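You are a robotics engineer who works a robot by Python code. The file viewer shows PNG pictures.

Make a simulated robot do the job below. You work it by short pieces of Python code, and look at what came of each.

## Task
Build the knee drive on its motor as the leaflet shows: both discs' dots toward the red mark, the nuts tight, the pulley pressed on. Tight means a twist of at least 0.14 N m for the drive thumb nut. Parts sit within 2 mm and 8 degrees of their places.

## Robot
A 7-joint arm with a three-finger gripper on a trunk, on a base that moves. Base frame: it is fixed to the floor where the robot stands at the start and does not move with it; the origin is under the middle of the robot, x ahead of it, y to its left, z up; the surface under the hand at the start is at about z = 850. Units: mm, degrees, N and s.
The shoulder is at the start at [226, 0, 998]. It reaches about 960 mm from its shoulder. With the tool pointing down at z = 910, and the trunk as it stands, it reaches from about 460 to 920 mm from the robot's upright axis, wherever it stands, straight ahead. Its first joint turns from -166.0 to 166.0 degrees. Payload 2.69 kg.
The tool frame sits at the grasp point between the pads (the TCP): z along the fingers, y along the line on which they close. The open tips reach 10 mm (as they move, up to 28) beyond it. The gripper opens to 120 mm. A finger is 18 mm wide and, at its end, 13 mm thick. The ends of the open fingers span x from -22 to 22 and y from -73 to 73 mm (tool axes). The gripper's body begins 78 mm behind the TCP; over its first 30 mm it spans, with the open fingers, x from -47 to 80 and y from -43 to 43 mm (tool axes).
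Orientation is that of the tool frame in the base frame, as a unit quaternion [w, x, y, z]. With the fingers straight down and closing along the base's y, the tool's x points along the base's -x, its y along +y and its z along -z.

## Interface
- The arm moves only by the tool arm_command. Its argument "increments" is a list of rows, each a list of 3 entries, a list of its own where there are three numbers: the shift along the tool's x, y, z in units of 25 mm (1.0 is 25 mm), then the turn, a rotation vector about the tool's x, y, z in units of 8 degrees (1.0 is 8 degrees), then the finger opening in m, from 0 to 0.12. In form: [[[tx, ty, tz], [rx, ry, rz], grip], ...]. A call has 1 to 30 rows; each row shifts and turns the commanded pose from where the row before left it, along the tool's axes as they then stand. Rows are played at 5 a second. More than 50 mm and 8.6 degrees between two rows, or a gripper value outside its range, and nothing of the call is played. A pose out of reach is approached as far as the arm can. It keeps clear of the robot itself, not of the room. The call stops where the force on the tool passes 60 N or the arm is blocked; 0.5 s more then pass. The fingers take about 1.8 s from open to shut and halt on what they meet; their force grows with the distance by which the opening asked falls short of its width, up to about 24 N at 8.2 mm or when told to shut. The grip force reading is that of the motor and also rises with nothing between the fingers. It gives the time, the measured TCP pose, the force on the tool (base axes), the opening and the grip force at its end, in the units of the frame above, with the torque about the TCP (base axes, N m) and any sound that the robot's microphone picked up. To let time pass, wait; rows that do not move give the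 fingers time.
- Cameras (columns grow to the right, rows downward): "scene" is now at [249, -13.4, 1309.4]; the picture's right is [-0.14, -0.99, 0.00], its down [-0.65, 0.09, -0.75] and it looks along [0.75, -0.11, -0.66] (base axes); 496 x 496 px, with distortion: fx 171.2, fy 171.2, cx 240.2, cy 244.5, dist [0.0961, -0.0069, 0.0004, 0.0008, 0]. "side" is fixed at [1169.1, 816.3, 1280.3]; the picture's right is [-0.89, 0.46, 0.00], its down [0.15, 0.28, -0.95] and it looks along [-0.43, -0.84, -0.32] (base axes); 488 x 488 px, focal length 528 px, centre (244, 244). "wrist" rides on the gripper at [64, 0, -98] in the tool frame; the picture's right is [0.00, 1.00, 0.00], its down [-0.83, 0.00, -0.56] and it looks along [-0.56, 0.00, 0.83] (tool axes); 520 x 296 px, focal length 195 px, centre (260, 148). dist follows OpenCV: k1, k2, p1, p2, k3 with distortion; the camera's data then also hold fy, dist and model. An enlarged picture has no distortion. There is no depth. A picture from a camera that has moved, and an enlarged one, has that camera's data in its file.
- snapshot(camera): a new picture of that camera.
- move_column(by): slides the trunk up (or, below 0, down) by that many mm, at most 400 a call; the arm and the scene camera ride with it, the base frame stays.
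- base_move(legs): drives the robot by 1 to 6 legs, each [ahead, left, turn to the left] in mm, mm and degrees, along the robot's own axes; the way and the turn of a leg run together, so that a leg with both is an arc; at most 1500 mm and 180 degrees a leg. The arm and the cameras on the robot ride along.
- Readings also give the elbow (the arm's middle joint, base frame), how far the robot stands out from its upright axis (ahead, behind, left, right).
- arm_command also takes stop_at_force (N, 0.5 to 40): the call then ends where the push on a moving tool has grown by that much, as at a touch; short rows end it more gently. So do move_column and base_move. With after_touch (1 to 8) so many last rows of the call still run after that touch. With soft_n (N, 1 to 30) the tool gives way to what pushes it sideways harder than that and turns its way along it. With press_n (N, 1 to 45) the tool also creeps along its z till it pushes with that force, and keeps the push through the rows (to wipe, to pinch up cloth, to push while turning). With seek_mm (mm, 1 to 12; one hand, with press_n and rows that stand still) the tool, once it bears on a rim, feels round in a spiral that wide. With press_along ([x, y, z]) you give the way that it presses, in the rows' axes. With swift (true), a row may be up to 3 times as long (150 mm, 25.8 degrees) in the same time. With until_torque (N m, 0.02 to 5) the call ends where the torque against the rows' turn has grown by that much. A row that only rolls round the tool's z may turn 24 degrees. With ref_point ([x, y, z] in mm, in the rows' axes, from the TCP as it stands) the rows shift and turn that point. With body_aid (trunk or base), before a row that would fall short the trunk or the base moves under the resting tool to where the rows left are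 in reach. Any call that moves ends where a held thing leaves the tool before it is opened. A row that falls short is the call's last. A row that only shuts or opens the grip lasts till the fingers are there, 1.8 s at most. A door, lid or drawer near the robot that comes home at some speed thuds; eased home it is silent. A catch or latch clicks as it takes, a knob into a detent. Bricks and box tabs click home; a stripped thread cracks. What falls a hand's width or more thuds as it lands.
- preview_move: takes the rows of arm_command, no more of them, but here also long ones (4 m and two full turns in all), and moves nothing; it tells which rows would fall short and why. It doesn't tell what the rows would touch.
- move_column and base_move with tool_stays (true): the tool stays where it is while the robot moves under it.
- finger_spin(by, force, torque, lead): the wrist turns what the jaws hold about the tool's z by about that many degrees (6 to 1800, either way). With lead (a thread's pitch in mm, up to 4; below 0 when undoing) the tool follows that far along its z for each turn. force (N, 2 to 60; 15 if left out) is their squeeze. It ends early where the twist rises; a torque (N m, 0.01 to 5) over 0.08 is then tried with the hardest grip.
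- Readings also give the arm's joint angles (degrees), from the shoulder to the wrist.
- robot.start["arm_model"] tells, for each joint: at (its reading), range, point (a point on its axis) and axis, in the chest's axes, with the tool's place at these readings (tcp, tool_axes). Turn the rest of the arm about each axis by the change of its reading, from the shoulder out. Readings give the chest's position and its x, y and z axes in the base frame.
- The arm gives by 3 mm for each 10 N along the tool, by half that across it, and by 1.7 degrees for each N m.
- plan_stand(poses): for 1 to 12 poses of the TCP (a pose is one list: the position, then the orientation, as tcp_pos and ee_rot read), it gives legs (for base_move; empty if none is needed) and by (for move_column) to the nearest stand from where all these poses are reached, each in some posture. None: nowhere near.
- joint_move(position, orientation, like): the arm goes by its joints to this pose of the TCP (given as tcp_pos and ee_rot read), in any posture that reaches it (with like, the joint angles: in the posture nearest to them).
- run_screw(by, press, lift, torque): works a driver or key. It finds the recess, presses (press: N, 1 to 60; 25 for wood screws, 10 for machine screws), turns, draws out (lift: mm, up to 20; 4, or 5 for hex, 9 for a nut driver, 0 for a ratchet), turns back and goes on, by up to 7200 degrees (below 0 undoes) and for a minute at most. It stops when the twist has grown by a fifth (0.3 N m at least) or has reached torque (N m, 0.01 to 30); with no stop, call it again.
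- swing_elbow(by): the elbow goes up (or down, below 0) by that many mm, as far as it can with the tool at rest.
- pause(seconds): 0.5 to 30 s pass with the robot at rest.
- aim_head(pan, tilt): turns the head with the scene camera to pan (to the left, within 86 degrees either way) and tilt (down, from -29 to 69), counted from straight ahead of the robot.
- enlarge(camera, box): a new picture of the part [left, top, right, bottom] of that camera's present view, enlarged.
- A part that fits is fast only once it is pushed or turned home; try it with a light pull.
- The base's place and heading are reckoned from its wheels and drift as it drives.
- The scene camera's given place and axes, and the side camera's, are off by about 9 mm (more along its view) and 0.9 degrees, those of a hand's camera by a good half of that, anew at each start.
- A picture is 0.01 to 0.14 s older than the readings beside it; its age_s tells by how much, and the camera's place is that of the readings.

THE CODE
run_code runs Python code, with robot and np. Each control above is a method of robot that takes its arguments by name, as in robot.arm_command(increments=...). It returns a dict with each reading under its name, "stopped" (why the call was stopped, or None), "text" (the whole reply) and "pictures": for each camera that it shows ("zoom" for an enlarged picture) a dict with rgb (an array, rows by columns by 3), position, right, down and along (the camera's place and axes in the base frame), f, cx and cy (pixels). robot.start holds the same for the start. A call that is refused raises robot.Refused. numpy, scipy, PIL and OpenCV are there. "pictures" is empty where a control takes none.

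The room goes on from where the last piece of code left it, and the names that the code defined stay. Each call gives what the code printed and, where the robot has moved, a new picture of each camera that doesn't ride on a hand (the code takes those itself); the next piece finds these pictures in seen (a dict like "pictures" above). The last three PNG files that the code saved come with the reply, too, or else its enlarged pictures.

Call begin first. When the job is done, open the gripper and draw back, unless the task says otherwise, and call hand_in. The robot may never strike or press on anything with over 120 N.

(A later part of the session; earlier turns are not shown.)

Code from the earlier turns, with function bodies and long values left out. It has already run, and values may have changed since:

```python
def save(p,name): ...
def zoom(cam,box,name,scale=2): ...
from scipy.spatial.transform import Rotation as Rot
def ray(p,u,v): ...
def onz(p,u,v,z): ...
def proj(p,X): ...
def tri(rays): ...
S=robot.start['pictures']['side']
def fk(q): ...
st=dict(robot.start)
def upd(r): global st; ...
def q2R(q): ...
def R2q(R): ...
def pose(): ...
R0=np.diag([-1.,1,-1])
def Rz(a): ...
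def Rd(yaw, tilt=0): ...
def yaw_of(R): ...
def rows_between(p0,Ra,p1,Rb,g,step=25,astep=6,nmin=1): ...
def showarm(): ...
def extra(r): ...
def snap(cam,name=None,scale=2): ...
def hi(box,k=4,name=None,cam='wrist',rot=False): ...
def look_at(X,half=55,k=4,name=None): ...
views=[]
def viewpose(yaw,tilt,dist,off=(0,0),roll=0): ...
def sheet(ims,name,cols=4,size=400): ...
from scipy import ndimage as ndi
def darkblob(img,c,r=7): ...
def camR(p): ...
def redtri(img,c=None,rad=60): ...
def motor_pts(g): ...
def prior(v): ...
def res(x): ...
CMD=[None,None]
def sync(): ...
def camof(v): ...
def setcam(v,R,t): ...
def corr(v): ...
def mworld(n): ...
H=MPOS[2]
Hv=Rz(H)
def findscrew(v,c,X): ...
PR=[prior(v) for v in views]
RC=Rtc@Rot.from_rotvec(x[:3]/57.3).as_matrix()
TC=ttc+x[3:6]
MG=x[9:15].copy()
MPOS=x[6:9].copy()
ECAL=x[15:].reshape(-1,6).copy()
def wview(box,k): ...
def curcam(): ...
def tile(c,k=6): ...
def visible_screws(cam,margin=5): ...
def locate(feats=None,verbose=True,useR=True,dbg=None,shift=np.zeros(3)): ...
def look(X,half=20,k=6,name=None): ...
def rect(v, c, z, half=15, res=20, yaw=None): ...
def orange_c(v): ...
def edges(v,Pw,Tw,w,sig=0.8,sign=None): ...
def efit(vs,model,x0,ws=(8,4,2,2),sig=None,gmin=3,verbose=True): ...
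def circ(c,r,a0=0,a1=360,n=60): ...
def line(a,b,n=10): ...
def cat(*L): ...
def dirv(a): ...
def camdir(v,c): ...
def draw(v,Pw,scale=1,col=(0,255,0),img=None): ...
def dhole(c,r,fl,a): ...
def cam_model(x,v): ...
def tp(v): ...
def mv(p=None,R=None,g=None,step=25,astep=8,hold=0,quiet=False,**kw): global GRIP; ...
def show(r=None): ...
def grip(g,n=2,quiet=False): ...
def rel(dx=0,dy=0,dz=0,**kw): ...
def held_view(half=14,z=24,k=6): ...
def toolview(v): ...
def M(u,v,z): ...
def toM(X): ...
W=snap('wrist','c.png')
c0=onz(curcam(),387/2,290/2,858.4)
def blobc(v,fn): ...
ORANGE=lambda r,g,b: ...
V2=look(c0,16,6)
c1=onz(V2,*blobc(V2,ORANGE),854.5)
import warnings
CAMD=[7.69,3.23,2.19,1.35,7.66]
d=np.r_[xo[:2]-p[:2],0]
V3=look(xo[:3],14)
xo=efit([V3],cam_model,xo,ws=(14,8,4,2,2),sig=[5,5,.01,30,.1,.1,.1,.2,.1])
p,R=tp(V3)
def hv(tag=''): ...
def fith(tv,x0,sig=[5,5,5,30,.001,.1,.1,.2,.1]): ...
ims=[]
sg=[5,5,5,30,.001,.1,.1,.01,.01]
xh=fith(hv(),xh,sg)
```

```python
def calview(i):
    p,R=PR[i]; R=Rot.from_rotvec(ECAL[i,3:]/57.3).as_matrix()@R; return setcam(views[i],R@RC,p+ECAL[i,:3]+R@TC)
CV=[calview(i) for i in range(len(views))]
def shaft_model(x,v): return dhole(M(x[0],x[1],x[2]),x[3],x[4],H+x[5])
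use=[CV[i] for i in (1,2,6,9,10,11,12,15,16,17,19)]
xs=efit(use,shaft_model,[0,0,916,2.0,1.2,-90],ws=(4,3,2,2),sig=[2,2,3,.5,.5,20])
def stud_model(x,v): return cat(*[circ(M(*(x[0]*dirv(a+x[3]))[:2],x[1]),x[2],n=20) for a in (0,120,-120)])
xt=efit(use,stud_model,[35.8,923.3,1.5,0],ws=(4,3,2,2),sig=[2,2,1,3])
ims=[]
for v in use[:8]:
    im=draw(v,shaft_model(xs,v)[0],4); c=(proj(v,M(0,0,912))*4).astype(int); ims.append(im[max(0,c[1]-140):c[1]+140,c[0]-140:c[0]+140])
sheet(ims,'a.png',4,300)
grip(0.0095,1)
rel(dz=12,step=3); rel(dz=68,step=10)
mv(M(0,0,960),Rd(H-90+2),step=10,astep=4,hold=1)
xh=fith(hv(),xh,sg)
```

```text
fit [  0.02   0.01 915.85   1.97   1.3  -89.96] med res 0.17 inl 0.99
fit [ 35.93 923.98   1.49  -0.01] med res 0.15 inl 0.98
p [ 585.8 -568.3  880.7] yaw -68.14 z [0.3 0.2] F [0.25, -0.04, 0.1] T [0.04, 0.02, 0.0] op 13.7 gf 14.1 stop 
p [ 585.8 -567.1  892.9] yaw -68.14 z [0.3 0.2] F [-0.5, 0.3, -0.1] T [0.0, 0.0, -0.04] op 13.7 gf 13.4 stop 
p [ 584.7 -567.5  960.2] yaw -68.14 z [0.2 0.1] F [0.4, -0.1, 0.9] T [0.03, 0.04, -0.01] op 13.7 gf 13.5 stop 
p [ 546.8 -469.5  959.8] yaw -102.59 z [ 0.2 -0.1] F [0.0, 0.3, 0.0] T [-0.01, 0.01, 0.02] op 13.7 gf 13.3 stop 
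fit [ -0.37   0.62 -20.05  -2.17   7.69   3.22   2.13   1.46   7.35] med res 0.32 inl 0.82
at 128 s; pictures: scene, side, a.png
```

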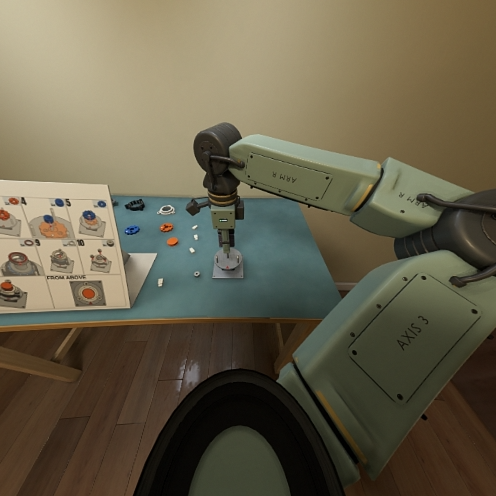

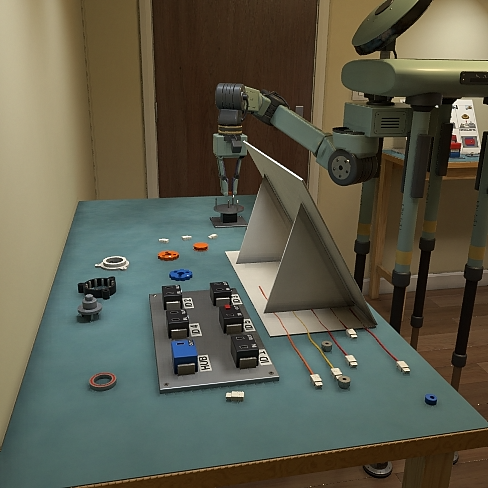

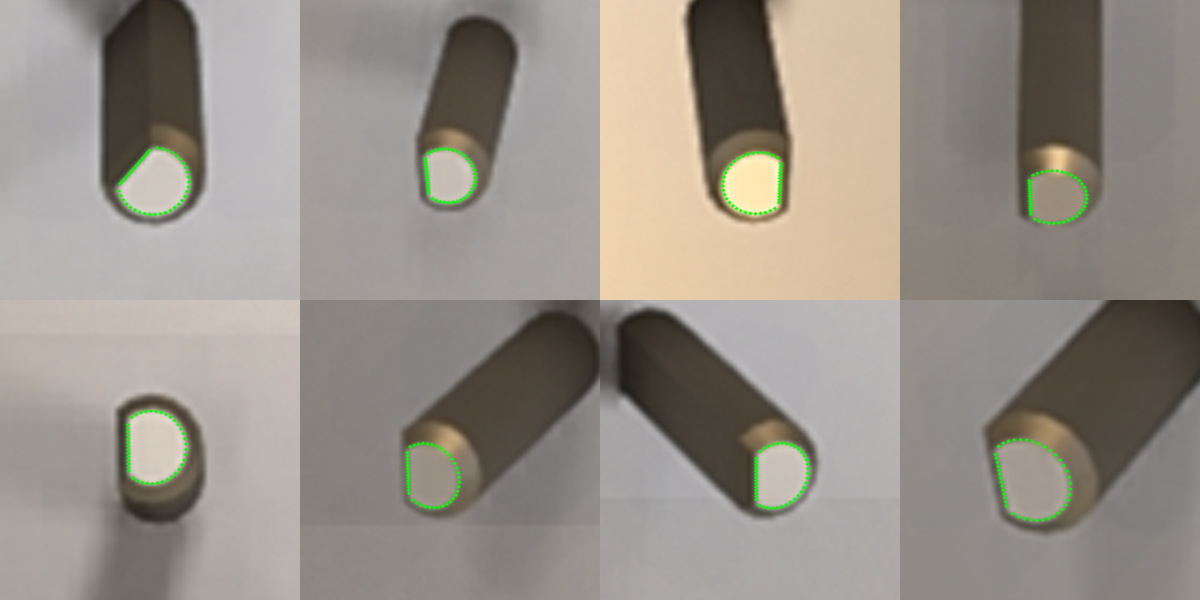

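```python
MG[2]=35.95; MG[3]=924
def part_pose(p,R,off): return p+R@R0@np.array(off,float)
def servo(off,target,yaw,feats=None,tol=0.2,n=5,useR=False,tolz=0.6):
    for i in range(n):
        p,R=locate(feats,verbose=False,useR=useR,shift=SHIFT)
        e=np.array(target)-part_pose(p,R,off); ey=(yaw-yaw_of(R)+180)%360-180
        print('  servo err (M axes)',Hv.T@e,'yaw err %.2f'%ey,'tilt',R[:2,2]*57.3)
        if (np.hypot(*e[:2])<tol and abs(e[2])<tolz and abs(ey)<.4) or i==n-1: break
        dR=Rot.from_matrix(Rd(yaw)@R.T).as_rotvec()
        if np.degrees(np.linalg.norm(dR))<.3: dR*=0
        R2=Rot.from_rotvec(dR).as_matrix()
        e=np.array(target)-part_pose(p,R2@R,off)
        mv(CMD[0]+e,R2@CMD[1],step=5,hold=2,quiet=True)
    return p,R
SHIFT=np.zeros(3)
locate(dbg='b.png')
off=np.array([-1.85,0.6,-28])
p,R=servo(off,M(0,0,918.5),H-90+2)
V=held_view(22,24); sheet([V['rgb']],'a.png',1,700)
zoom('side',[210,175,250,215],'c.png',1.5)
```

```text
loc ['S1', 'S2', 'R'] p [ 546.   -470.2   960.76] yaw -102.44 tilt [ 0.36 -0.08] vs reading [-0.06 -1.05 -0.34] maxres 1.2
  servo err (M axes) [ -0.52  -3.96 -14.18] yaw err -0.01 tilt [ 0.32 -0.07]
  servo err (M axes) [ 0.22 -0.55  0.25] yaw err 0.03 tilt [-0.12  0.16]
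  servo err (M axes) [0.28 0.37 0.06] yaw err -0.00 tilt [-0.06  0.09]
  servo err (M axes) [-0.79 -0.58  0.23] yaw err 0.02 tilt [-0.07  0.15]
  servo err (M axes) [ 0.34  0.34 -0.88] yaw err -0.00 tilt [-0.06  0.14]
at 131 s; pictures: scene, side, b.png, a.png, c.png
```

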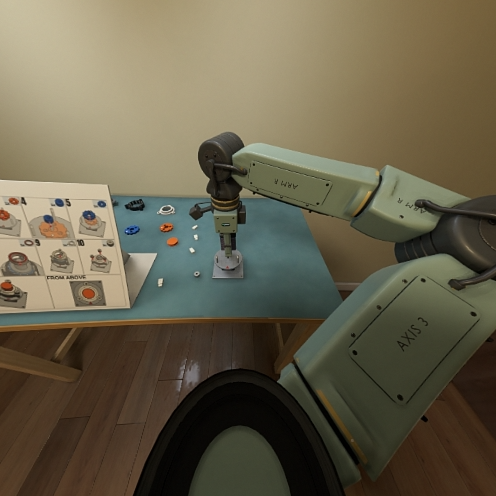

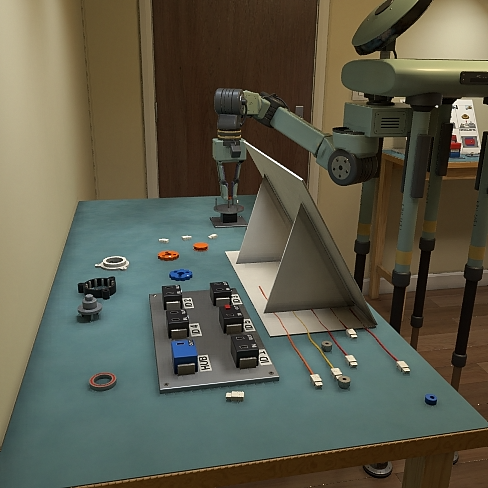

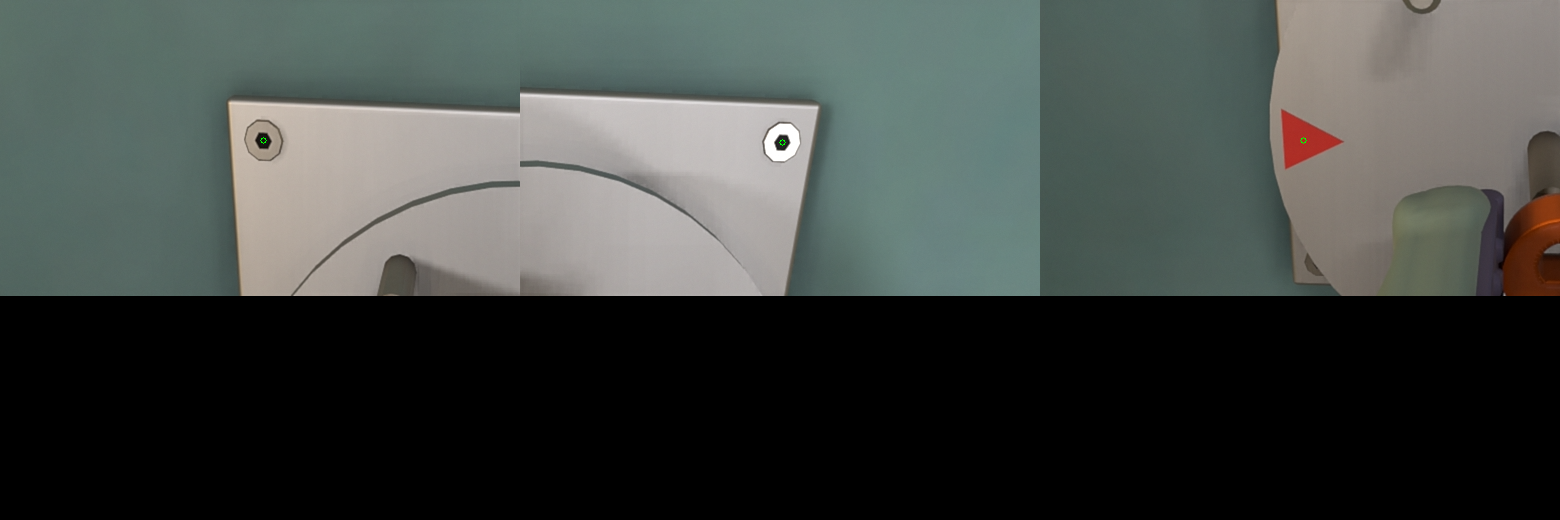

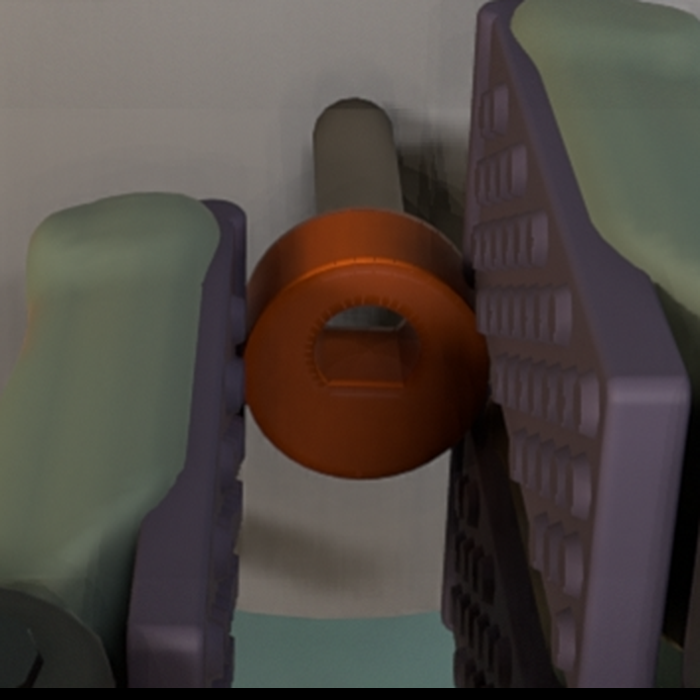

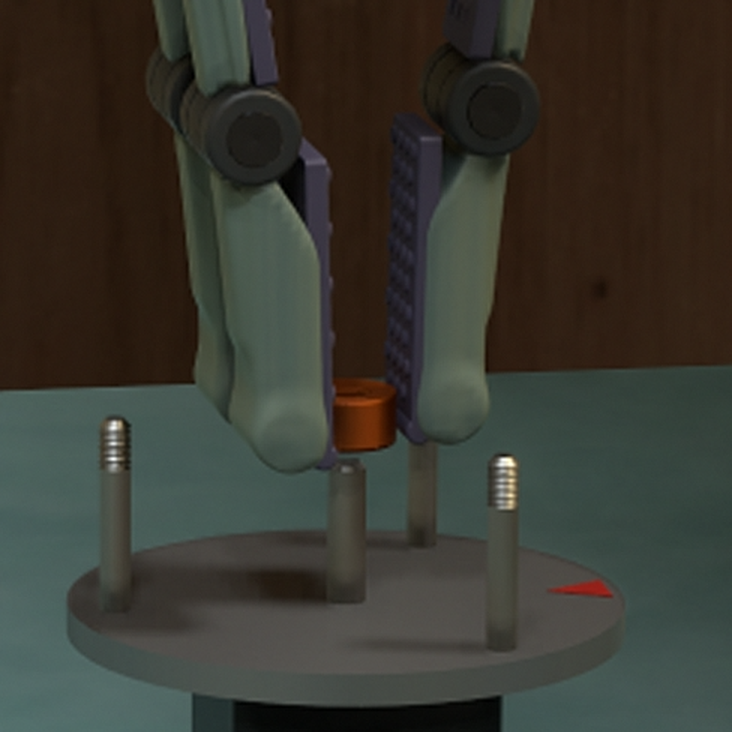

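```python
def servo(off,target,yaw,feats=None,tol=0.25,n=6,useR=False,tolz=0.8):
    for i in range(n):
        p,R=locate(feats,verbose=False,useR=useR,shift=SHIFT)
        e=np.array(target)-part_pose(p,R,off); ey=(yaw-yaw_of(R)+180)%360-180
        print('  servo err (M axes)',Rz(MPOS[2]).T@e,'yaw err %.2f'%ey,'tilt',R[:2,2]*57.3)
        if (np.hypot(*e[:2])<tol and abs(e[2])<tolz and abs(ey)<.4) or i==n-1: break
        dR=Rot.from_matrix(Rd(yaw)@R.T).as_rotvec()
        if np.degrees(np.linalg.norm(dR))<.3: dR*=0
        R2=Rot.from_rotvec(dR).as_matrix()
        e=np.array(target)-part_pose(p,R2@R,off)
        mv(CMD[0]+e*(1 if np.linalg.norm(e)>1.5 else .55),R2@CMD[1],step=5,hold=4,quiet=True)
    return p,R
def where(off,feats=None):
    p,R=locate(feats,verbose=False,useR=False,shift=SHIFT); X=toM(part_pose(p,R,off)); print('  part at',X,'yaw-H %.2f'%((yaw_of(R)-MPOS[2]+180)%360-180),'tilt',R[:2,2]*57.3); return X
p,R=servo(off,M(0,0,918),H-90+2)
r=rel(dz=-8,step=.7,stop_at_force=4,hold=2); where(off)
if not r['stopped']:
    r=rel(dz=-19,step=1,stop_at_force=4,hold=2); where(off)
V=held_view(22,24); sheet([V['rgb']],'a.png',1,700)
zoom('side',[210,180,250,220],'c.png',1.5)
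```

```text
servo err (M axes) [ 0.34  0.34 -1.38] yaw err -0.00 tilt [-0.06  0.14]
  servo err (M axes) [ 0.32  0.31 -0.41] yaw err 0.00 tilt [-0.08  0.07]
  servo err (M axes) [ 0.3   0.33 -0.42] yaw err 0.00 tilt [-0.07  0.07]
  servo err (M axes) [ 0.31  0.32 -0.42] yaw err 0.00 tilt [-0.07  0.07]
  servo err (M axes) [-0.75 -0.63 -0.36] yaw err 0.02 tilt [-0.12  0.09]
  servo err (M axes) [ 0.28 -0.56  0.72] yaw err 0.01 tilt [-0.06  0.16]
p [ 544.8 -474.3  936.5] yaw -102.50 z [-0.1  0.1] F [0.11, 0.16, 0.26] T [0.02, 0.03, 0.02] op 13.7 gf 13.2 stop 
  part at [  0.2    0.47 909.06] yaw-H -87.98 tilt [-0.16  0.1 ]
p [ 544.6 -474.3  923.7] yaw -102.50 z [-0.1  0.1] F [-0.6, -0.3, 0.4] T [-0.01, -0.02, -0.01] op 13.7 gf 13.7 stop stopped in row 17: the force on the tool changed by as much as was asked; the commanded pose now lies on the r
  part at [ -0.1    0.46 894.91] yaw-H -87.98 tilt [-0.08  0.12]
at 143 s; pictures: scene, side, a.png, c.png
```

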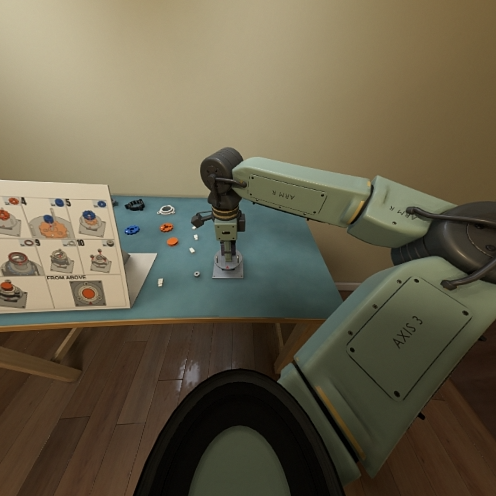

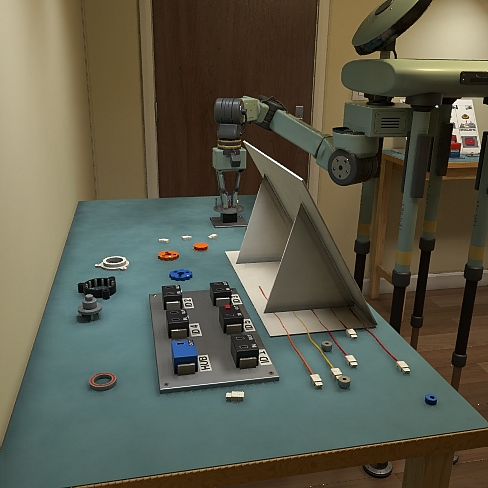

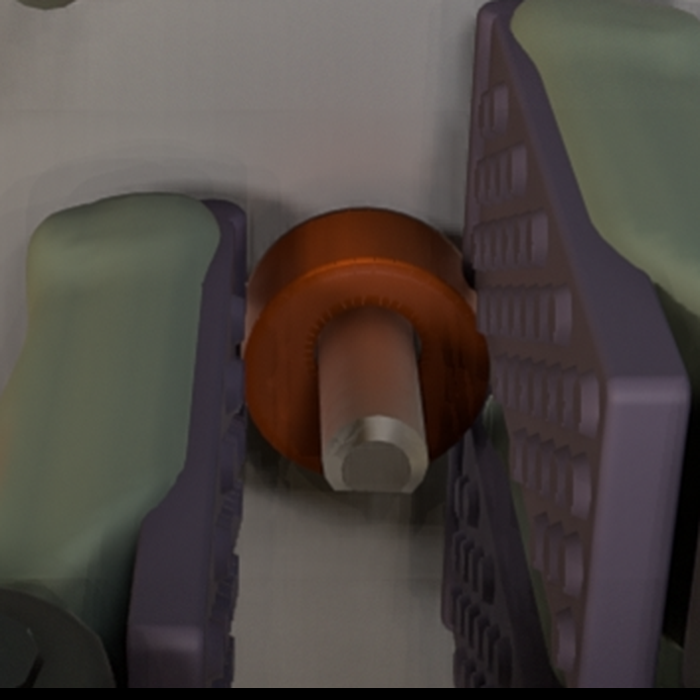

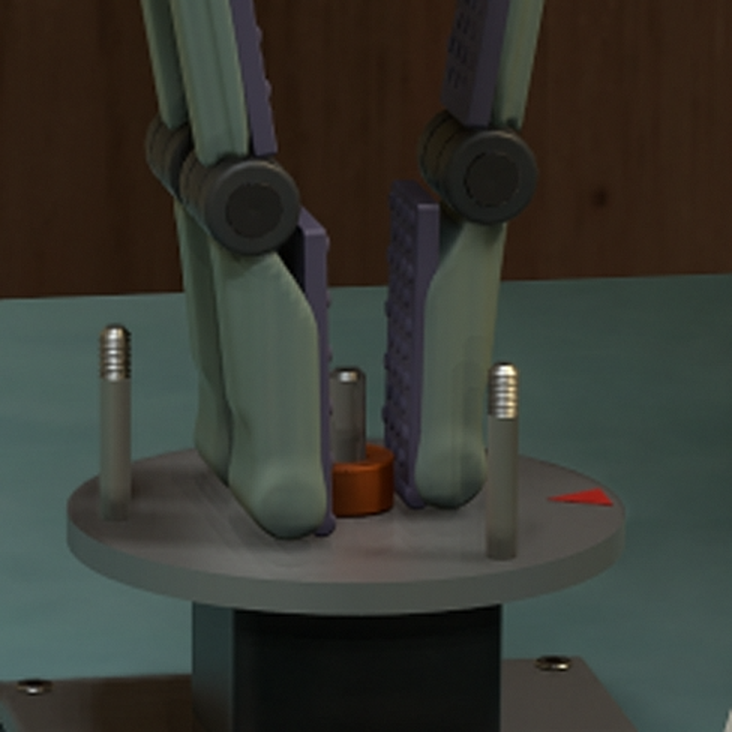

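```python
grip(0.022,2); rel(dz=12,step=4,quiet=True); rel(dz=28,step=10,quiet=True); grip(0.07,2,True)
def mview(X,half,k=6,feats=None):
    p,R=locate(feats,verbose=False,useR=False,shift=SHIFT); v=look(X,half,k); return setcam(v,R@RC,p+R@TC)
Va=mview(M(0,0,900),16)
mv(M(0,0,963),Rd(H),hold=2); Vb=mview(M(0,0,900),16)
def seat_model(x,v):
    c=M(x[0],x[1],x[2]); cd=camdir(v,c)
    return cat(circ(c-[0,0,.4],x[3],cd-150,cd+150),circ(c-[0,0,x[4]],x[3],cd-55,cd+55,25))
xc1=efit([Va,Vb],seat_model,[0,-1.5,902,7.7,7.7])
sheet([draw(v,seat_model(xc1,v)[0],2) for v in (Va,Vb)],'a.png',2,600)
# rough places of the parts from an earlier view
w=corr(dict(W,tcp=np.array([0,0,0.]),R=np.eye(3))) if False else None
mv(M(130,60,1000),Rd(H),g=0.12,hold=1); showarm()
W=corr(dict(snap('wrist','b.png'),tcp=np.array(st['tcp_pos']),R=q2R(st['ee_rot'])))
```

```text
p [ 544.6 -474.3  923.7] yaw -102.50 z [-0.1  0.1] F [0.0, 0.01, 0.12] T [-0.01, 0.01, -0.02] op 21.4 gf 0.0 stop 
p [ 545.9 -469.8  962. ] yaw -14.48 z [0.1 0.2] F [0.1, -0.14, -0.4] T [0.04, -0.02, -0.02] op 69.6 gf 0.0 stop 
fit [  0.04  -1.37 902.15   7.7    7.69] med res 0.16 inl 0.98
p [ 686.  -445.2  999. ] yaw -14.59 z [0.3 0.2] F [0.0, 0.3, 0.3] T [0.03, -0.01, -0.01] op 119.4 gf 0.0 stop 
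q [36.2, 110.6, -75.4, 88.1, -69.3, 104.1, -123.5] elbow [406.9, -652.9, 1133.1] base [-47.6, -349.4, -15.4] chest [76.4, -384.3, 997.9]
at 152 s; pictures: scene, side, a.png, b.png
```

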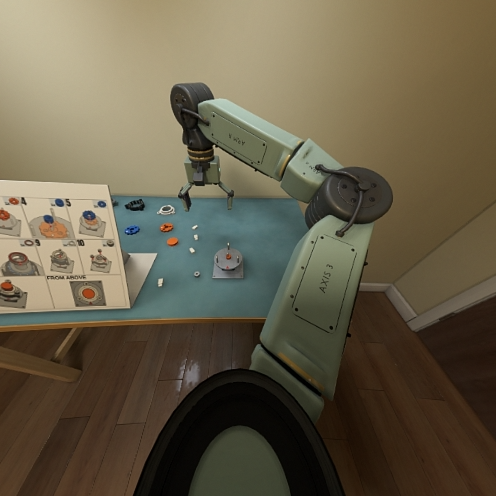

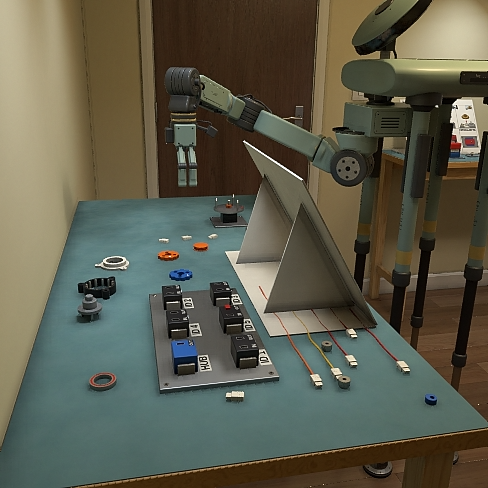

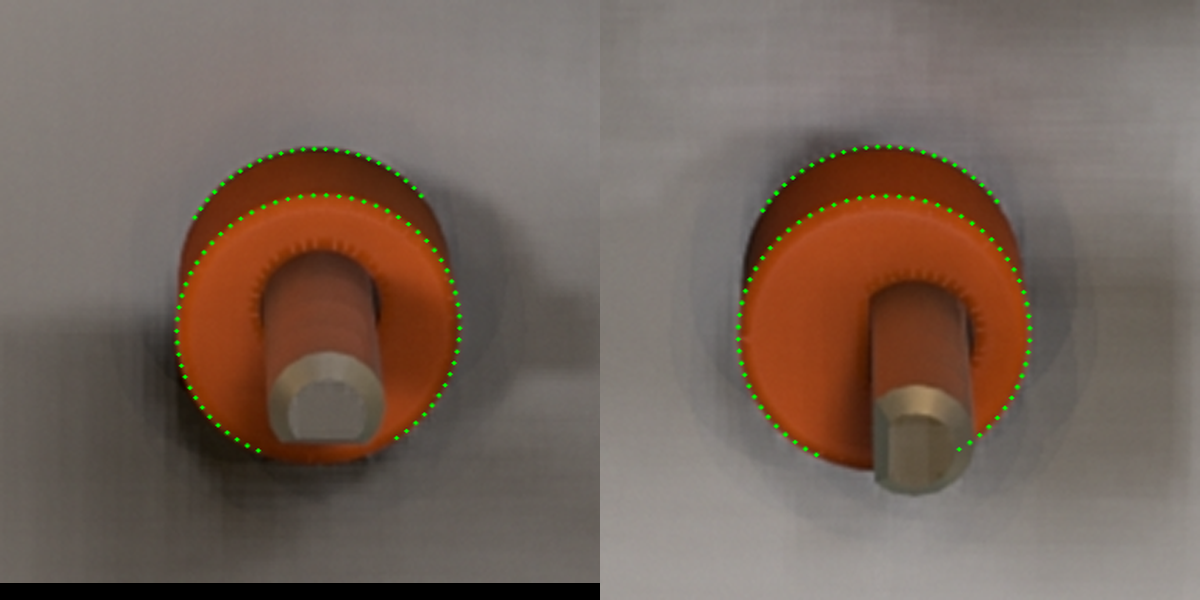

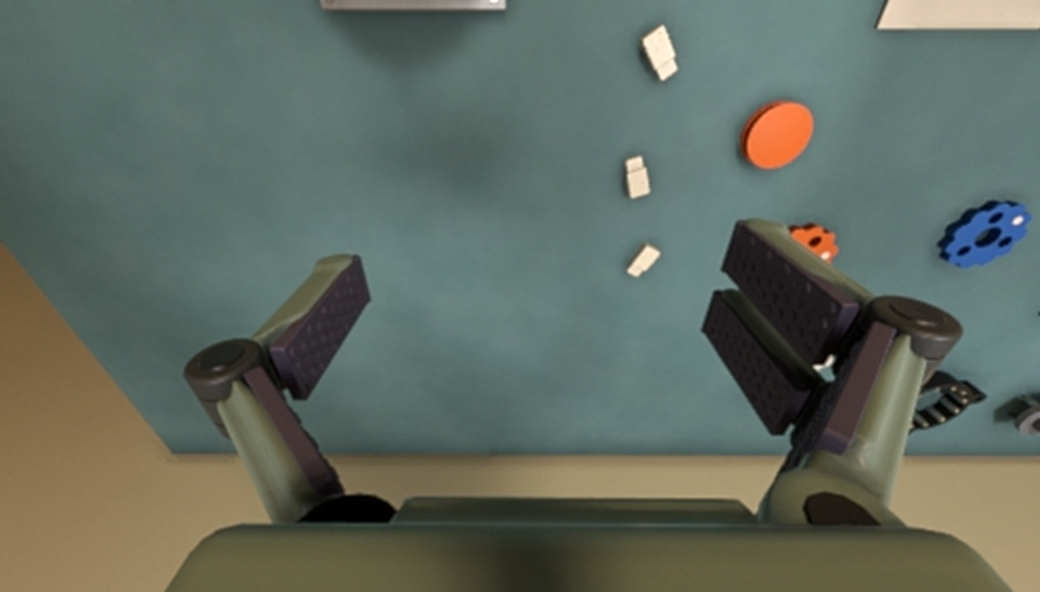

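```python
for n,(u,v,z) in dict(pulley=(779,137,862),odisc=(805,250,858),bdisc=(987,236,858),sheet=(879,28,852),ring=(935,402,862),carrier=(1030,415,870),wall=(500,455,850),c1=(660,52,855),c2=(637,177,855),c3=(643,260,855)).items(): print(n,toM(onz(W,u/2-.5,v/2-.5,z)))
SC=snap('scene')
print('leaflet TR',toM(tri([ray(S,244,141),ray(SC,107.5,185)])[0]), 'BR',toM(onz(SC,130,308,851)),'motor S1',toM(onz(SC,214.3,276.5,856)),'front edge',toM(onz(SC,240,319,850)))
r=robot.preview_move(increments=rows_between(CMD[0],CMD[1],M(200,215,900),Rd(H),.12,step=200)); print(r)
```

```text
pulley [108.43 205.48 862.  ]
odisc [183.91 253.57 858.  ]
bdisc [173.04 373.81 858.  ]
sheet [ 55.7  244.77 852.  ]
ring [334.68 429.69 862.  ]
carrier [342.47 512.61 870.  ]
wall [432.38  32.28 850.  ]
c1 [ 66.54 129.62 855.  ]
c2 [133.96 128.34 855.  ]
c3 [193.63 142.54 855.  ]
leaflet TR [  18.98  247.76 1119.13] BR [-138.63  252.4   851.  ] motor S1 [-50.07  40.84 856.  ] front edge [-176.21  -37.15  850.  ]
{'stopped': None, 'text': 'every row is in reach', 'every row is in reach': '', 'pictures': {}}
at 152 s; pictures: scene, side
```

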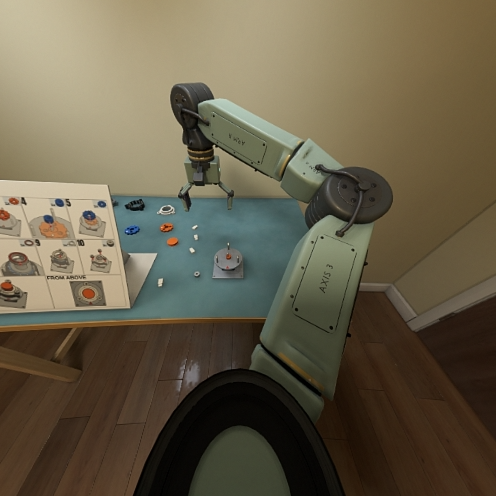

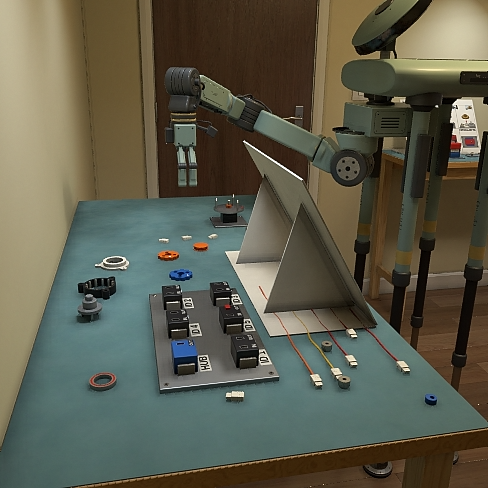

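```python
def leaf_pts():
    t=np.linspace(0,1,25)[:,None,None]; v=np.linspace(243,680,45)[None,:,None]
    face=(np.array([-133,0,851.])*(1-t)+np.array([24,0,1121.])*t+np.array([0,1,0])*v).reshape(-1,3)
    back=(np.array([56,0,851.])*(1-t)+np.array([-15,0,1055.])*t+np.array([0,1,0])*np.linspace(320,620,20)[None,:,None]).reshape(-1,3)
    return np.r_[face,back]
LEAF=leaf_pts()
def segd(Pn,a,b):
    d=b-a;t=np.clip((Pn-a)@d/(d@d),0,1); return np.linalg.norm(Pn-a-t[:,None]*d,axis=1).min()
def arm_pts(q=None,chest=None,axes=None):
    q=st['joint angles'] if q is None else q
    chest=np.array(st['chest position'] if chest is None else chest); A=np.array(st['chest axes'] if axes is None else axes).T
    t,R,pts=fk(q); return chest+A@t,A@R,chest+pts@A.T
def clear(q=None,chest=None,axes=None):
    t,R,pts=arm_pts(q,chest,axes); Pm=np.array([toM(p) for p in pts]); tm=toM(t); Rm=Rz(MPOS[2]).T@R
    return np.array([segd(LEAF,Pm[1],Pm[3]),min(segd(LEAF,Pm[3],Pm[4]),segd(LEAF,Pm[4],Pm[5])),segd(LEAF,Pm[5],tm-Rm[:,2]*80),segd(LEAF,tm-Rm[:,2]*80,tm+Rm[:,2]*28),segd(LEAF,tm+Rm@[0,0,-100],tm+Rm@[80,0,-100])])
def showc(): t,R,pts=arm_pts(); print('clear upper,fore,hand,fingers,cam',clear().round(),'elbow M',toM(pts[3]).round(),'q',st['joint angles'])
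showc()
mv(M(195,200,970),hold=0); showc()
mv(M(200,253,940),hold=1); showc()
D1=look(M(184,253.5,858),34,6)
sheet([D1['rgb'],rect(D1,M(184,253.5,858),858,32,12)],'a.png',2,760)
```

```text
clear upper,fore,hand,fingers,cam [396. 237. 209. 213. 183.] elbow M [ -89. -207. 1133.] q [36.2, 110.6, -75.4, 88.1, -69.3, 104.1, -123.5]
p [ 786.2 -325.2  969. ] yaw -14.59 z [0.2 0.1] F [0.9, -0.2, 0.3] T [-0.01, -0.01, 0.01] op 119.4 gf 0.0 stop 
clear upper,fore,hand,fingers,cam [307. 176. 177. 191. 114.] elbow M [ -35.  -60. 1116.] q [9.5, 108.6, -85.0, 62.1, -75.7, 102.6, -125.6]
p [ 803.  -276.4  940.1] yaw -14.59 z [0.6 0. ] F [-0.3, 0.4, -0.2] T [0.03, -0.02, 0.01] op 120.1 gf 0.1 stop 
clear upper,fore,hand,fingers,cam [258. 141. 178. 171. 126.] elbow M [ -30.  -13. 1100.] q [1.6, 106.2, -87.8, 55.7, -77.9, 100.5, -125.0]
at 155 s; pictures: scene, side, a.png
```

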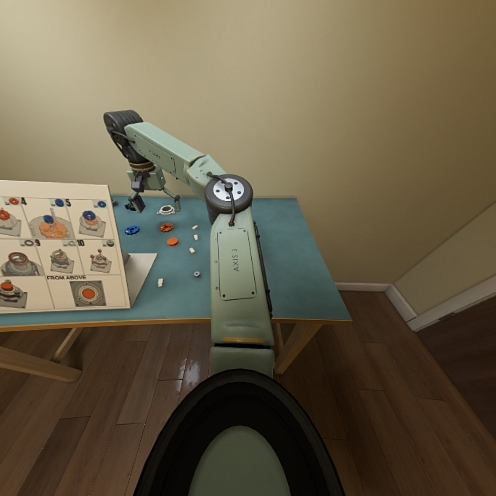

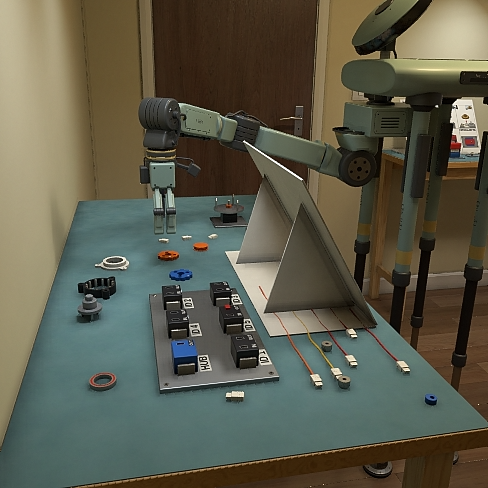

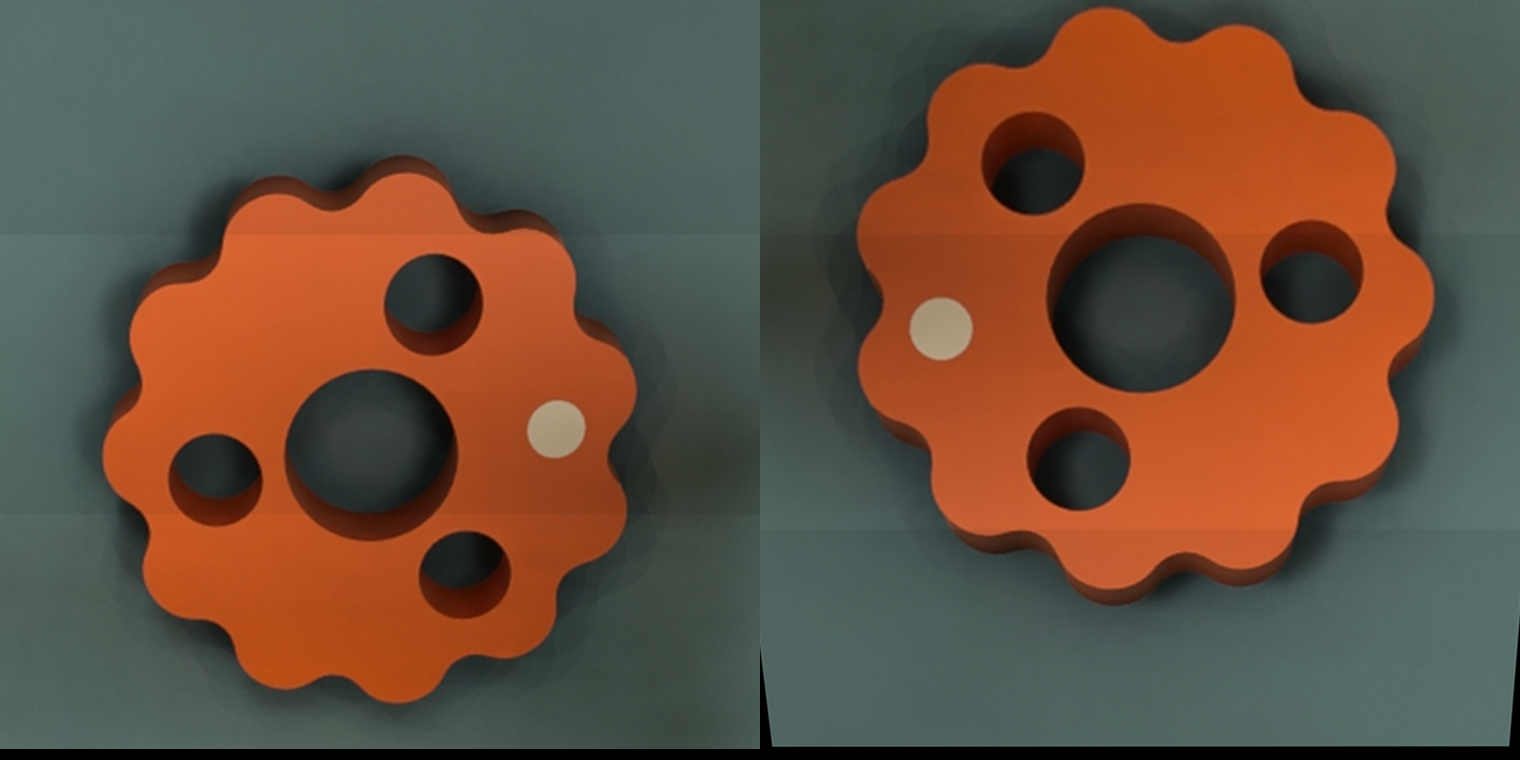

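```python
def cyc(Rp,rp,e=1.5,n=220):
    # outline with a valley on the +x axis
    t=np.linspace(0,2*np.pi,n,endpoint=False)
    x_=Rp*np.cos(t)-e*np.cos(12*t); y_=Rp*np.sin(t)-e*np.sin(12*t)
    dx=-Rp*np.sin(t)+12*e*np.sin(12*t); dy=Rp*np.cos(t)-12*e*np.cos(12*t); L=np.hypot(dx,dy)
    return np.stack([x_-rp*dy/L,y_+rp*dx/L,0*t],1),np.stack([dx/L,dy/L,0*t],1)
def disc_model(x,v,sel=None):
    cx,cy,z,a,Rp,rp,rc,rh,Rh,ph,Rd_,rd,th=x; c=np.array([cx,cy,z]); Q=Rz(a+ph)
    P_,T_=cyc(Rp,rp); cd=camdir(v,c)
    L=[(P_@Q.T+c,T_@Q.T),circ(c,rc),circ(c+Rd_*dirv(a),rd,n=20),circ(c-[0,0,th],rc,cd+130,cd+230,20)]+[circ(c+Rh*dirv(a+k),rh,n=30) for k in (60,180,300)]
    return cat(*L)
c0=M(184+(380-298)/11.875,253.5,858)
xd=efit([D1],disc_model,[c0[0],c0[1],858,H+98.8,26,2.9,8,4.3,14.5,90,17,2.6,7],ws=(8,4,2,2),sig=[5,5,.01,10,2,2,1,1,1,5,1,1,2])
print(toM(xd[:3]),xd[3]-H)
sheet([draw(D1,disc_model(xd,D1)[0],2)],'a.png',1,900)
def rectdist(P_,x0,x1,y0,y1):
    dx=np.maximum(np.maximum(x0-P_[:,0],P_[:,0]-x1),0); dy=np.maximum(np.maximum(y0-P_[:,1],P_[:,1]-y1),0); return np.hypot(dx,dy)
STUDS=np.array([36*dirv(a) for a in (0,120,-120)])
def grasp_search(outline,cen,fine=1):
    out=[]
    for psi in np.arange(-180,180,fine):
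        Q=Rz(psi); O=outline@Q; Sd=(STUDS-cen)@Q
        i1=np.argmax(O[:,1]); i0=np.argmin(O[:,1]); xa,xb=O[i1,0],O[i0,0]
        if abs(xa-xb)>0.5: continue
        for sgn in (1,-1):
            hx=(xa+xb)/2+sgn*6.5
            cl=min(rectdist(Sd,hx-22,hx+22,O[i1,1],O[i1,1]+16).min(),rectdist(Sd,hx-9,hx+9,O[i0,1]-16,O[i0,1]).min())-2.5
            out.append((cl,psi,hx,xa,xb,O[i1,1],O[i0,1]))
    return sorted(out,reverse=True)
OL=cyc(xd[4],xd[5],n=2200)[0]@Rz(180+xd[9]).T
for o in grasp_search(OL,np.array([0,-1.4,0]))[:16]: print(np.array(o))
```

```text
fit [ 793.96 -274.71  858.     84.32   26.02    2.81    7.95    4.33   14.53   90.01   17.04    2.64    7.71] med res 0.06 inl 1.00
[190.9 253.4 858. ] 98.76542625703601
[  6.97 107.     9.29   2.97   2.6   24.48 -24.54]
[   6.76 -172.     -9.29   -2.87   -2.7    24.5   -24.52]
[  6.32 106.     9.25   2.63   2.87  24.53 -24.49]
[   5.57 -123.      9.29    2.66    2.91   24.52  -24.49]
[   5.05 -122.      9.29    3.01    2.56   24.47  -24.54]
[  4.08  73.    -3.71   2.59   2.99  24.54 -24.48]
[  3.74 -41.    -9.29  -2.83  -2.74  24.5  -24.51]
[  3.48  74.    -3.71   2.94   2.64  24.49 -24.52]
[  2.88  58.    -9.29  -2.56  -3.01  24.54 -24.47]
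[  2.31  57.    -9.29  -2.91  -2.66  24.49 -24.52]
[  2.08 -24.     9.25   2.93   2.56  24.48 -24.53]
[  1.57  -8.     3.71  -2.72  -2.86  24.52 -24.5 ]
[  1.48 -25.     9.25   2.59   2.91  24.53 -24.48]
[   0.   -139.      3.71   -2.75   -2.82   24.51  -24.5 ]
[ -0.81  90.    -9.29  -2.79  -2.78  24.51 -24.51]
[ -1.92   8.     9.29   2.7    2.87  24.52 -24.5 ]
at 155 s; pictures: a.png
```

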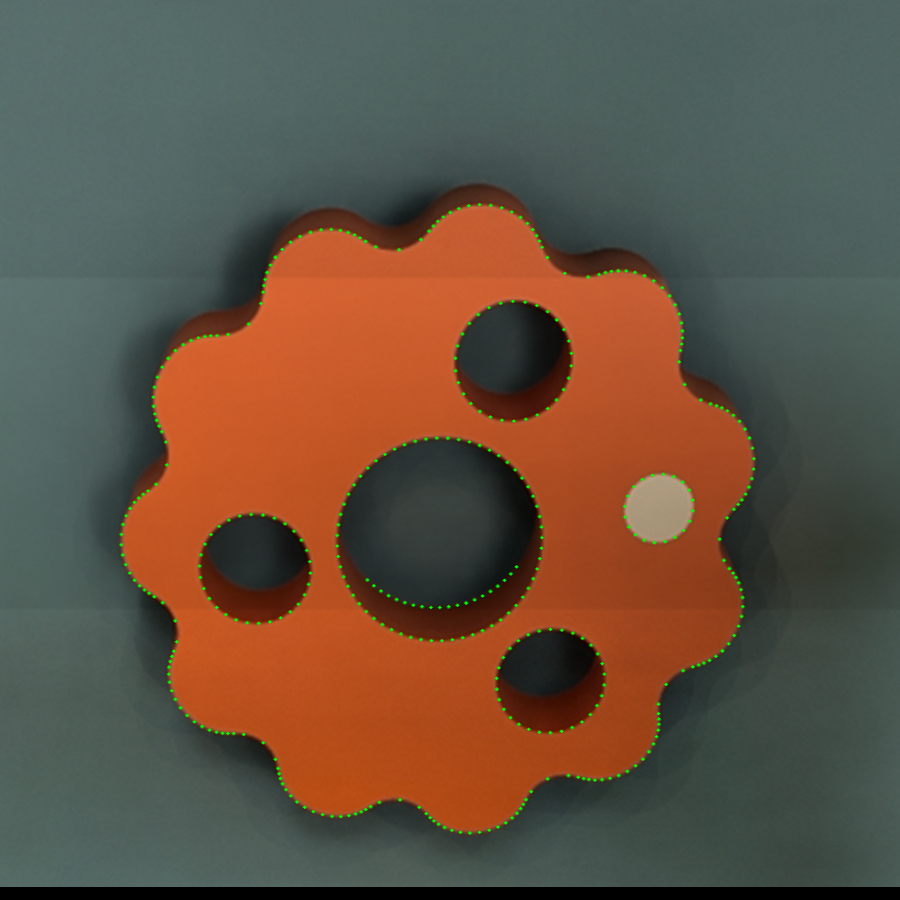

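```python
def turn_to(psi_from,psi_to,p=None,step=25,astep=8,g=None):
    # turn the long or short way as the numbers say
    n=int(np.ceil(abs(psi_to-psi_from)/120)); p0=CMD[0].copy(); p=p0 if p is None else np.array(p)
    for i in range(1,n+1):
        r=mv(p0+(p-p0)*i/n,Rd(H+psi_from+(psi_to-psi_from)*i/n),g=g,step=step,astep=astep,quiet=i<n)
        if r['stopped']: break
    return r
DD=list(xd[4:]); DS=[.01,.01,.1,.1,.05,.01,.1,.1,.2]
psi_place=-172.2; hx=-9.3
psi=psi_place-(180-(xd[3]-H)); print(psi)
tgt=xd[:3]+hx*dirv(H+psi); tgt[2]=925
turn_to(0,psi,tgt,g=0.06); mv(hold=2); showc()
D2=look(xd[:3],32,5)
xd2=efit([D2],disc_model,list(xd[:4])+DD,ws=(14,8,4,2,2),sig=[5,5,.01,10]+DS)
p,R=tp(D2); psi=psi_place-(180-(xd2[3]-H)); tgt=xd2[:3]+hx*dirv(H+psi); print(psi,tgt-p,yaw_of(R)-H)
dR=Rd(H+psi)@R.T
mv(CMD[0]+np.r_[(tgt-p)[:2],-33],dR@CMD[1],step=10,hold=3)
D3=look(xd[:3],32,5)
xd3=efit([D3],disc_model,list(xd2[:4])+DD,ws=(14,8,4,2,2),sig=[5,5,.01,10]+DS)
p,R=tp(D3); print('disc in hand frame',R0@R.T@(xd3[:3]-p),(xd3[3]-yaw_of(R))%360,'want',-hx,(180-psi_place)%360)
sheet([draw(D3,disc_model(xd3,D3)[0],2)],'a.png',1,800); snap('wrist','b.png');
```

```text
-253.43457374296398
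p [ 795.9 -282.   922.5] yaw 91.95 z [ 0.3 -0.2] F [0.2, 0.2, -0.2] T [-0.01, 0.02, -0.02] op 59.8 gf 0.1 stop 
p [ 795.6 -282.1  922.6] yaw 91.78 z [ 0.3 -0.2] F [-0.21, -0.02, -0.06] T [0.0, -0.02, -0.01] op 59.8 gf 0.1 stop 
clear upper,fore,hand,fingers,cam [278. 139. 168. 162. 196.] elbow M [ -42.  -28. 1129.] q [4.0, 112.6, -100.4, 61.0, -65.6, 92.0, 128.2]
fit [ 794.9  -273.24  858.     84.22   25.96    2.81    7.9     4.28   14.49   90.01   17.03    2.63    7.67] med res 0.07 inl 1.00
-253.53518040036488 [ -0.86  -1.26 -65.76] 106.32127302885243
p [ 794.7 -282.6  890.8] yaw 91.94 z [ 0. -0.] F [-0.25, -0.14, -0.41] T [0.01, 0.01, 0.0] op 59.8 gf 0.1 stop 
fit [ 794.65 -274.04  858.     84.34   25.92    2.81    7.9     4.29   14.47   90.01   17.01    2.62    7.92] med res 0.09 inl 1.00
disc in hand frame [  8.93  -0.25 -32.52] 352.3425153023243 want 9.3 352.2
at 166 s; pictures: scene, side, a.png, b.png
```

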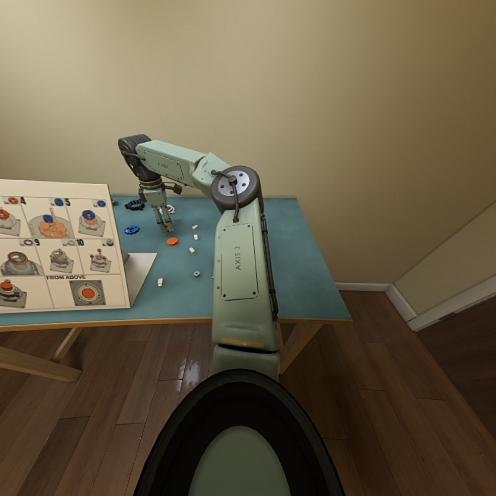

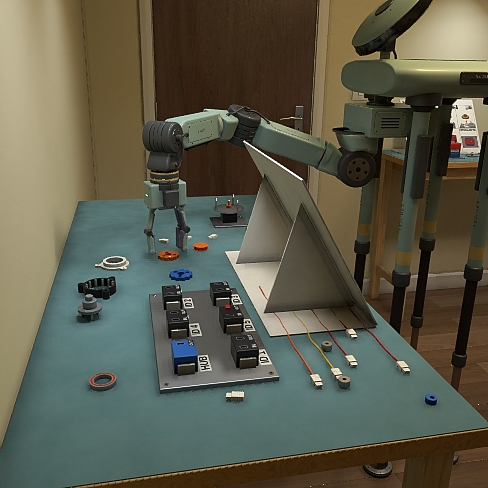

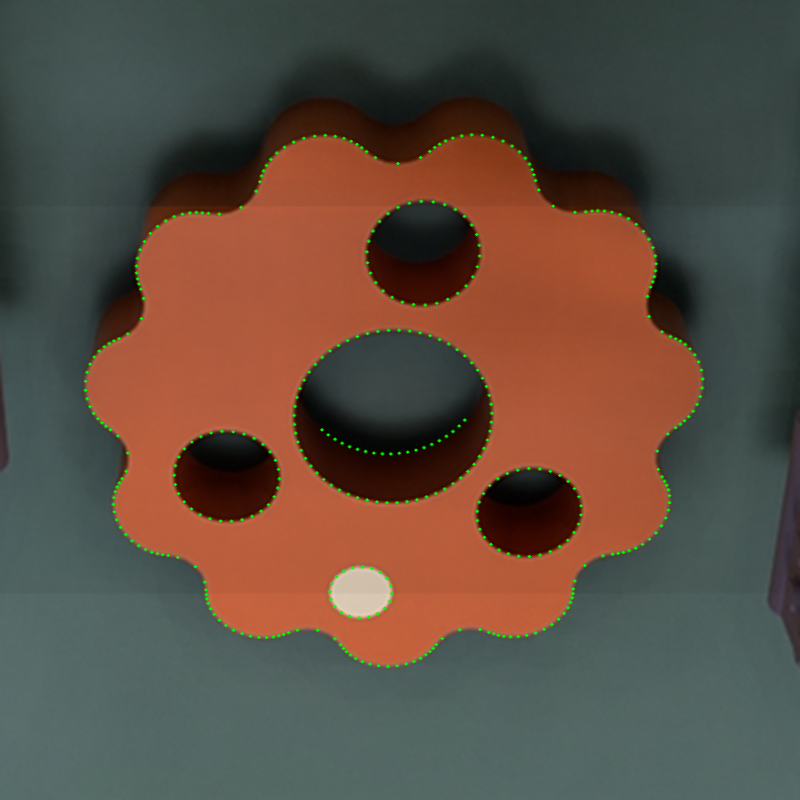

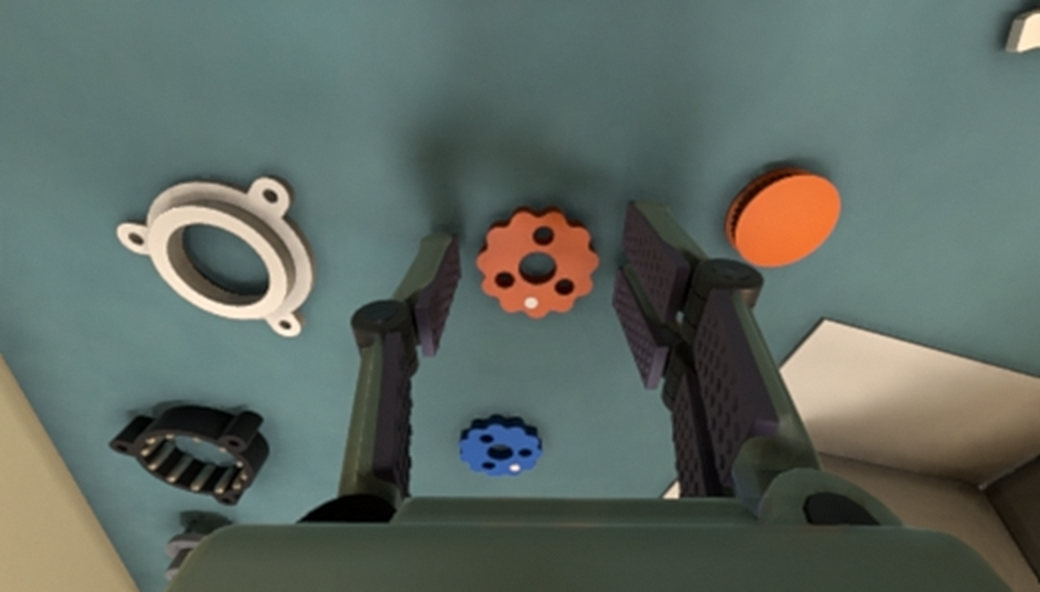

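```python
def tilted(model):
    def m(x,v):
        P_,T_=model(x[:-2],v); Q=Rot.from_rotvec(np.radians([x[-2],x[-1],0])).as_matrix(); c=np.array(x[:3])
        return (P_-c)@Q.T+c,T_@Q.T
    return m
DD=[26.0,2.81,7.94,4.31,14.5,90,17.03,2.63,7.8]
def fitdisc_held(x0,k=5):
    p,R=pose(); v=look(p+R@R0@np.array(x0[:3]),31,k); tv=toolview(v); ims.append(v['rgb'])
    x=efit([tv],tilted(disc_model),list(x0[:4])+DD+list(x0[-2:]),ws=(14,8,4,2,2),sig=[5,5,5,10,.001,.001,.1,.1,.001,.001,.1,.1,.2,5,5],verbose=False)
    print('  held disc',x[:4],'tilt',x[-2:]); return x
grip(0.054,2,True)
r=rel(dz=-20,step=1,stop_at_force=3)
ims=[]
xh=fitdisc_held([9,0,-19,352.3,0,0])
rel(dz=0.6,quiet=True); grip(0.0505,2,True); grip(0.044,3)
xh=fitdisc_held(xh)
rel(dz=2.5,step=1,hold=2); xh=fitdisc_held(xh)
upd(robot.pause(seconds=5)); show(); xh=fitdisc_held(xh)
sheet(ims,'a.png',2,600)
```

```text
p [ 795.1 -282.8  877.8] yaw 92.11 z [ 0. -0.] F [0.0, -0.3, -0.3] T [-0.03, 0.03, 0.03] op 53.8 gf 0.1 stop stopped in row 16: the force on the tool changed by as much as was asked; the commanded pose now lies on the r
  held disc [  9.01   0.45 -20.45 352.34] tilt [-0.01  0.11]
p [ 794.9 -282.8  878.3] yaw 92.11 z [ 0. -0.] F [-0.15, 0.32, -0.02] T [-0.01, 0.01, 0.02] op 49.0 gf 9.5 stop 
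  held disc [  9.07   0.   -20.88 352.41] tilt [-0.    0.13]
p [ 795.5 -284.3  880.4] yaw 92.11 z [ 0. -0.] F [0.4, 0.16, -0.05] T [0.0, 0.01, 0.0] op 49.0 gf 9.3 stop 
  held disc [  9.06   0.   -20.87 352.42] tilt [0.   0.15]
p [ 795.5 -284.3  880.3] yaw 92.11 z [ 0. -0.] F [-0.1, 0.02, 0.0] T [0.0, 0.06, -0.02] op 49.0 gf 9.3 stop 
  held disc [  9.06   0.   -20.86 352.42] tilt [-0.    0.16]
at 179 s; pictures: scene, side, a.png
```

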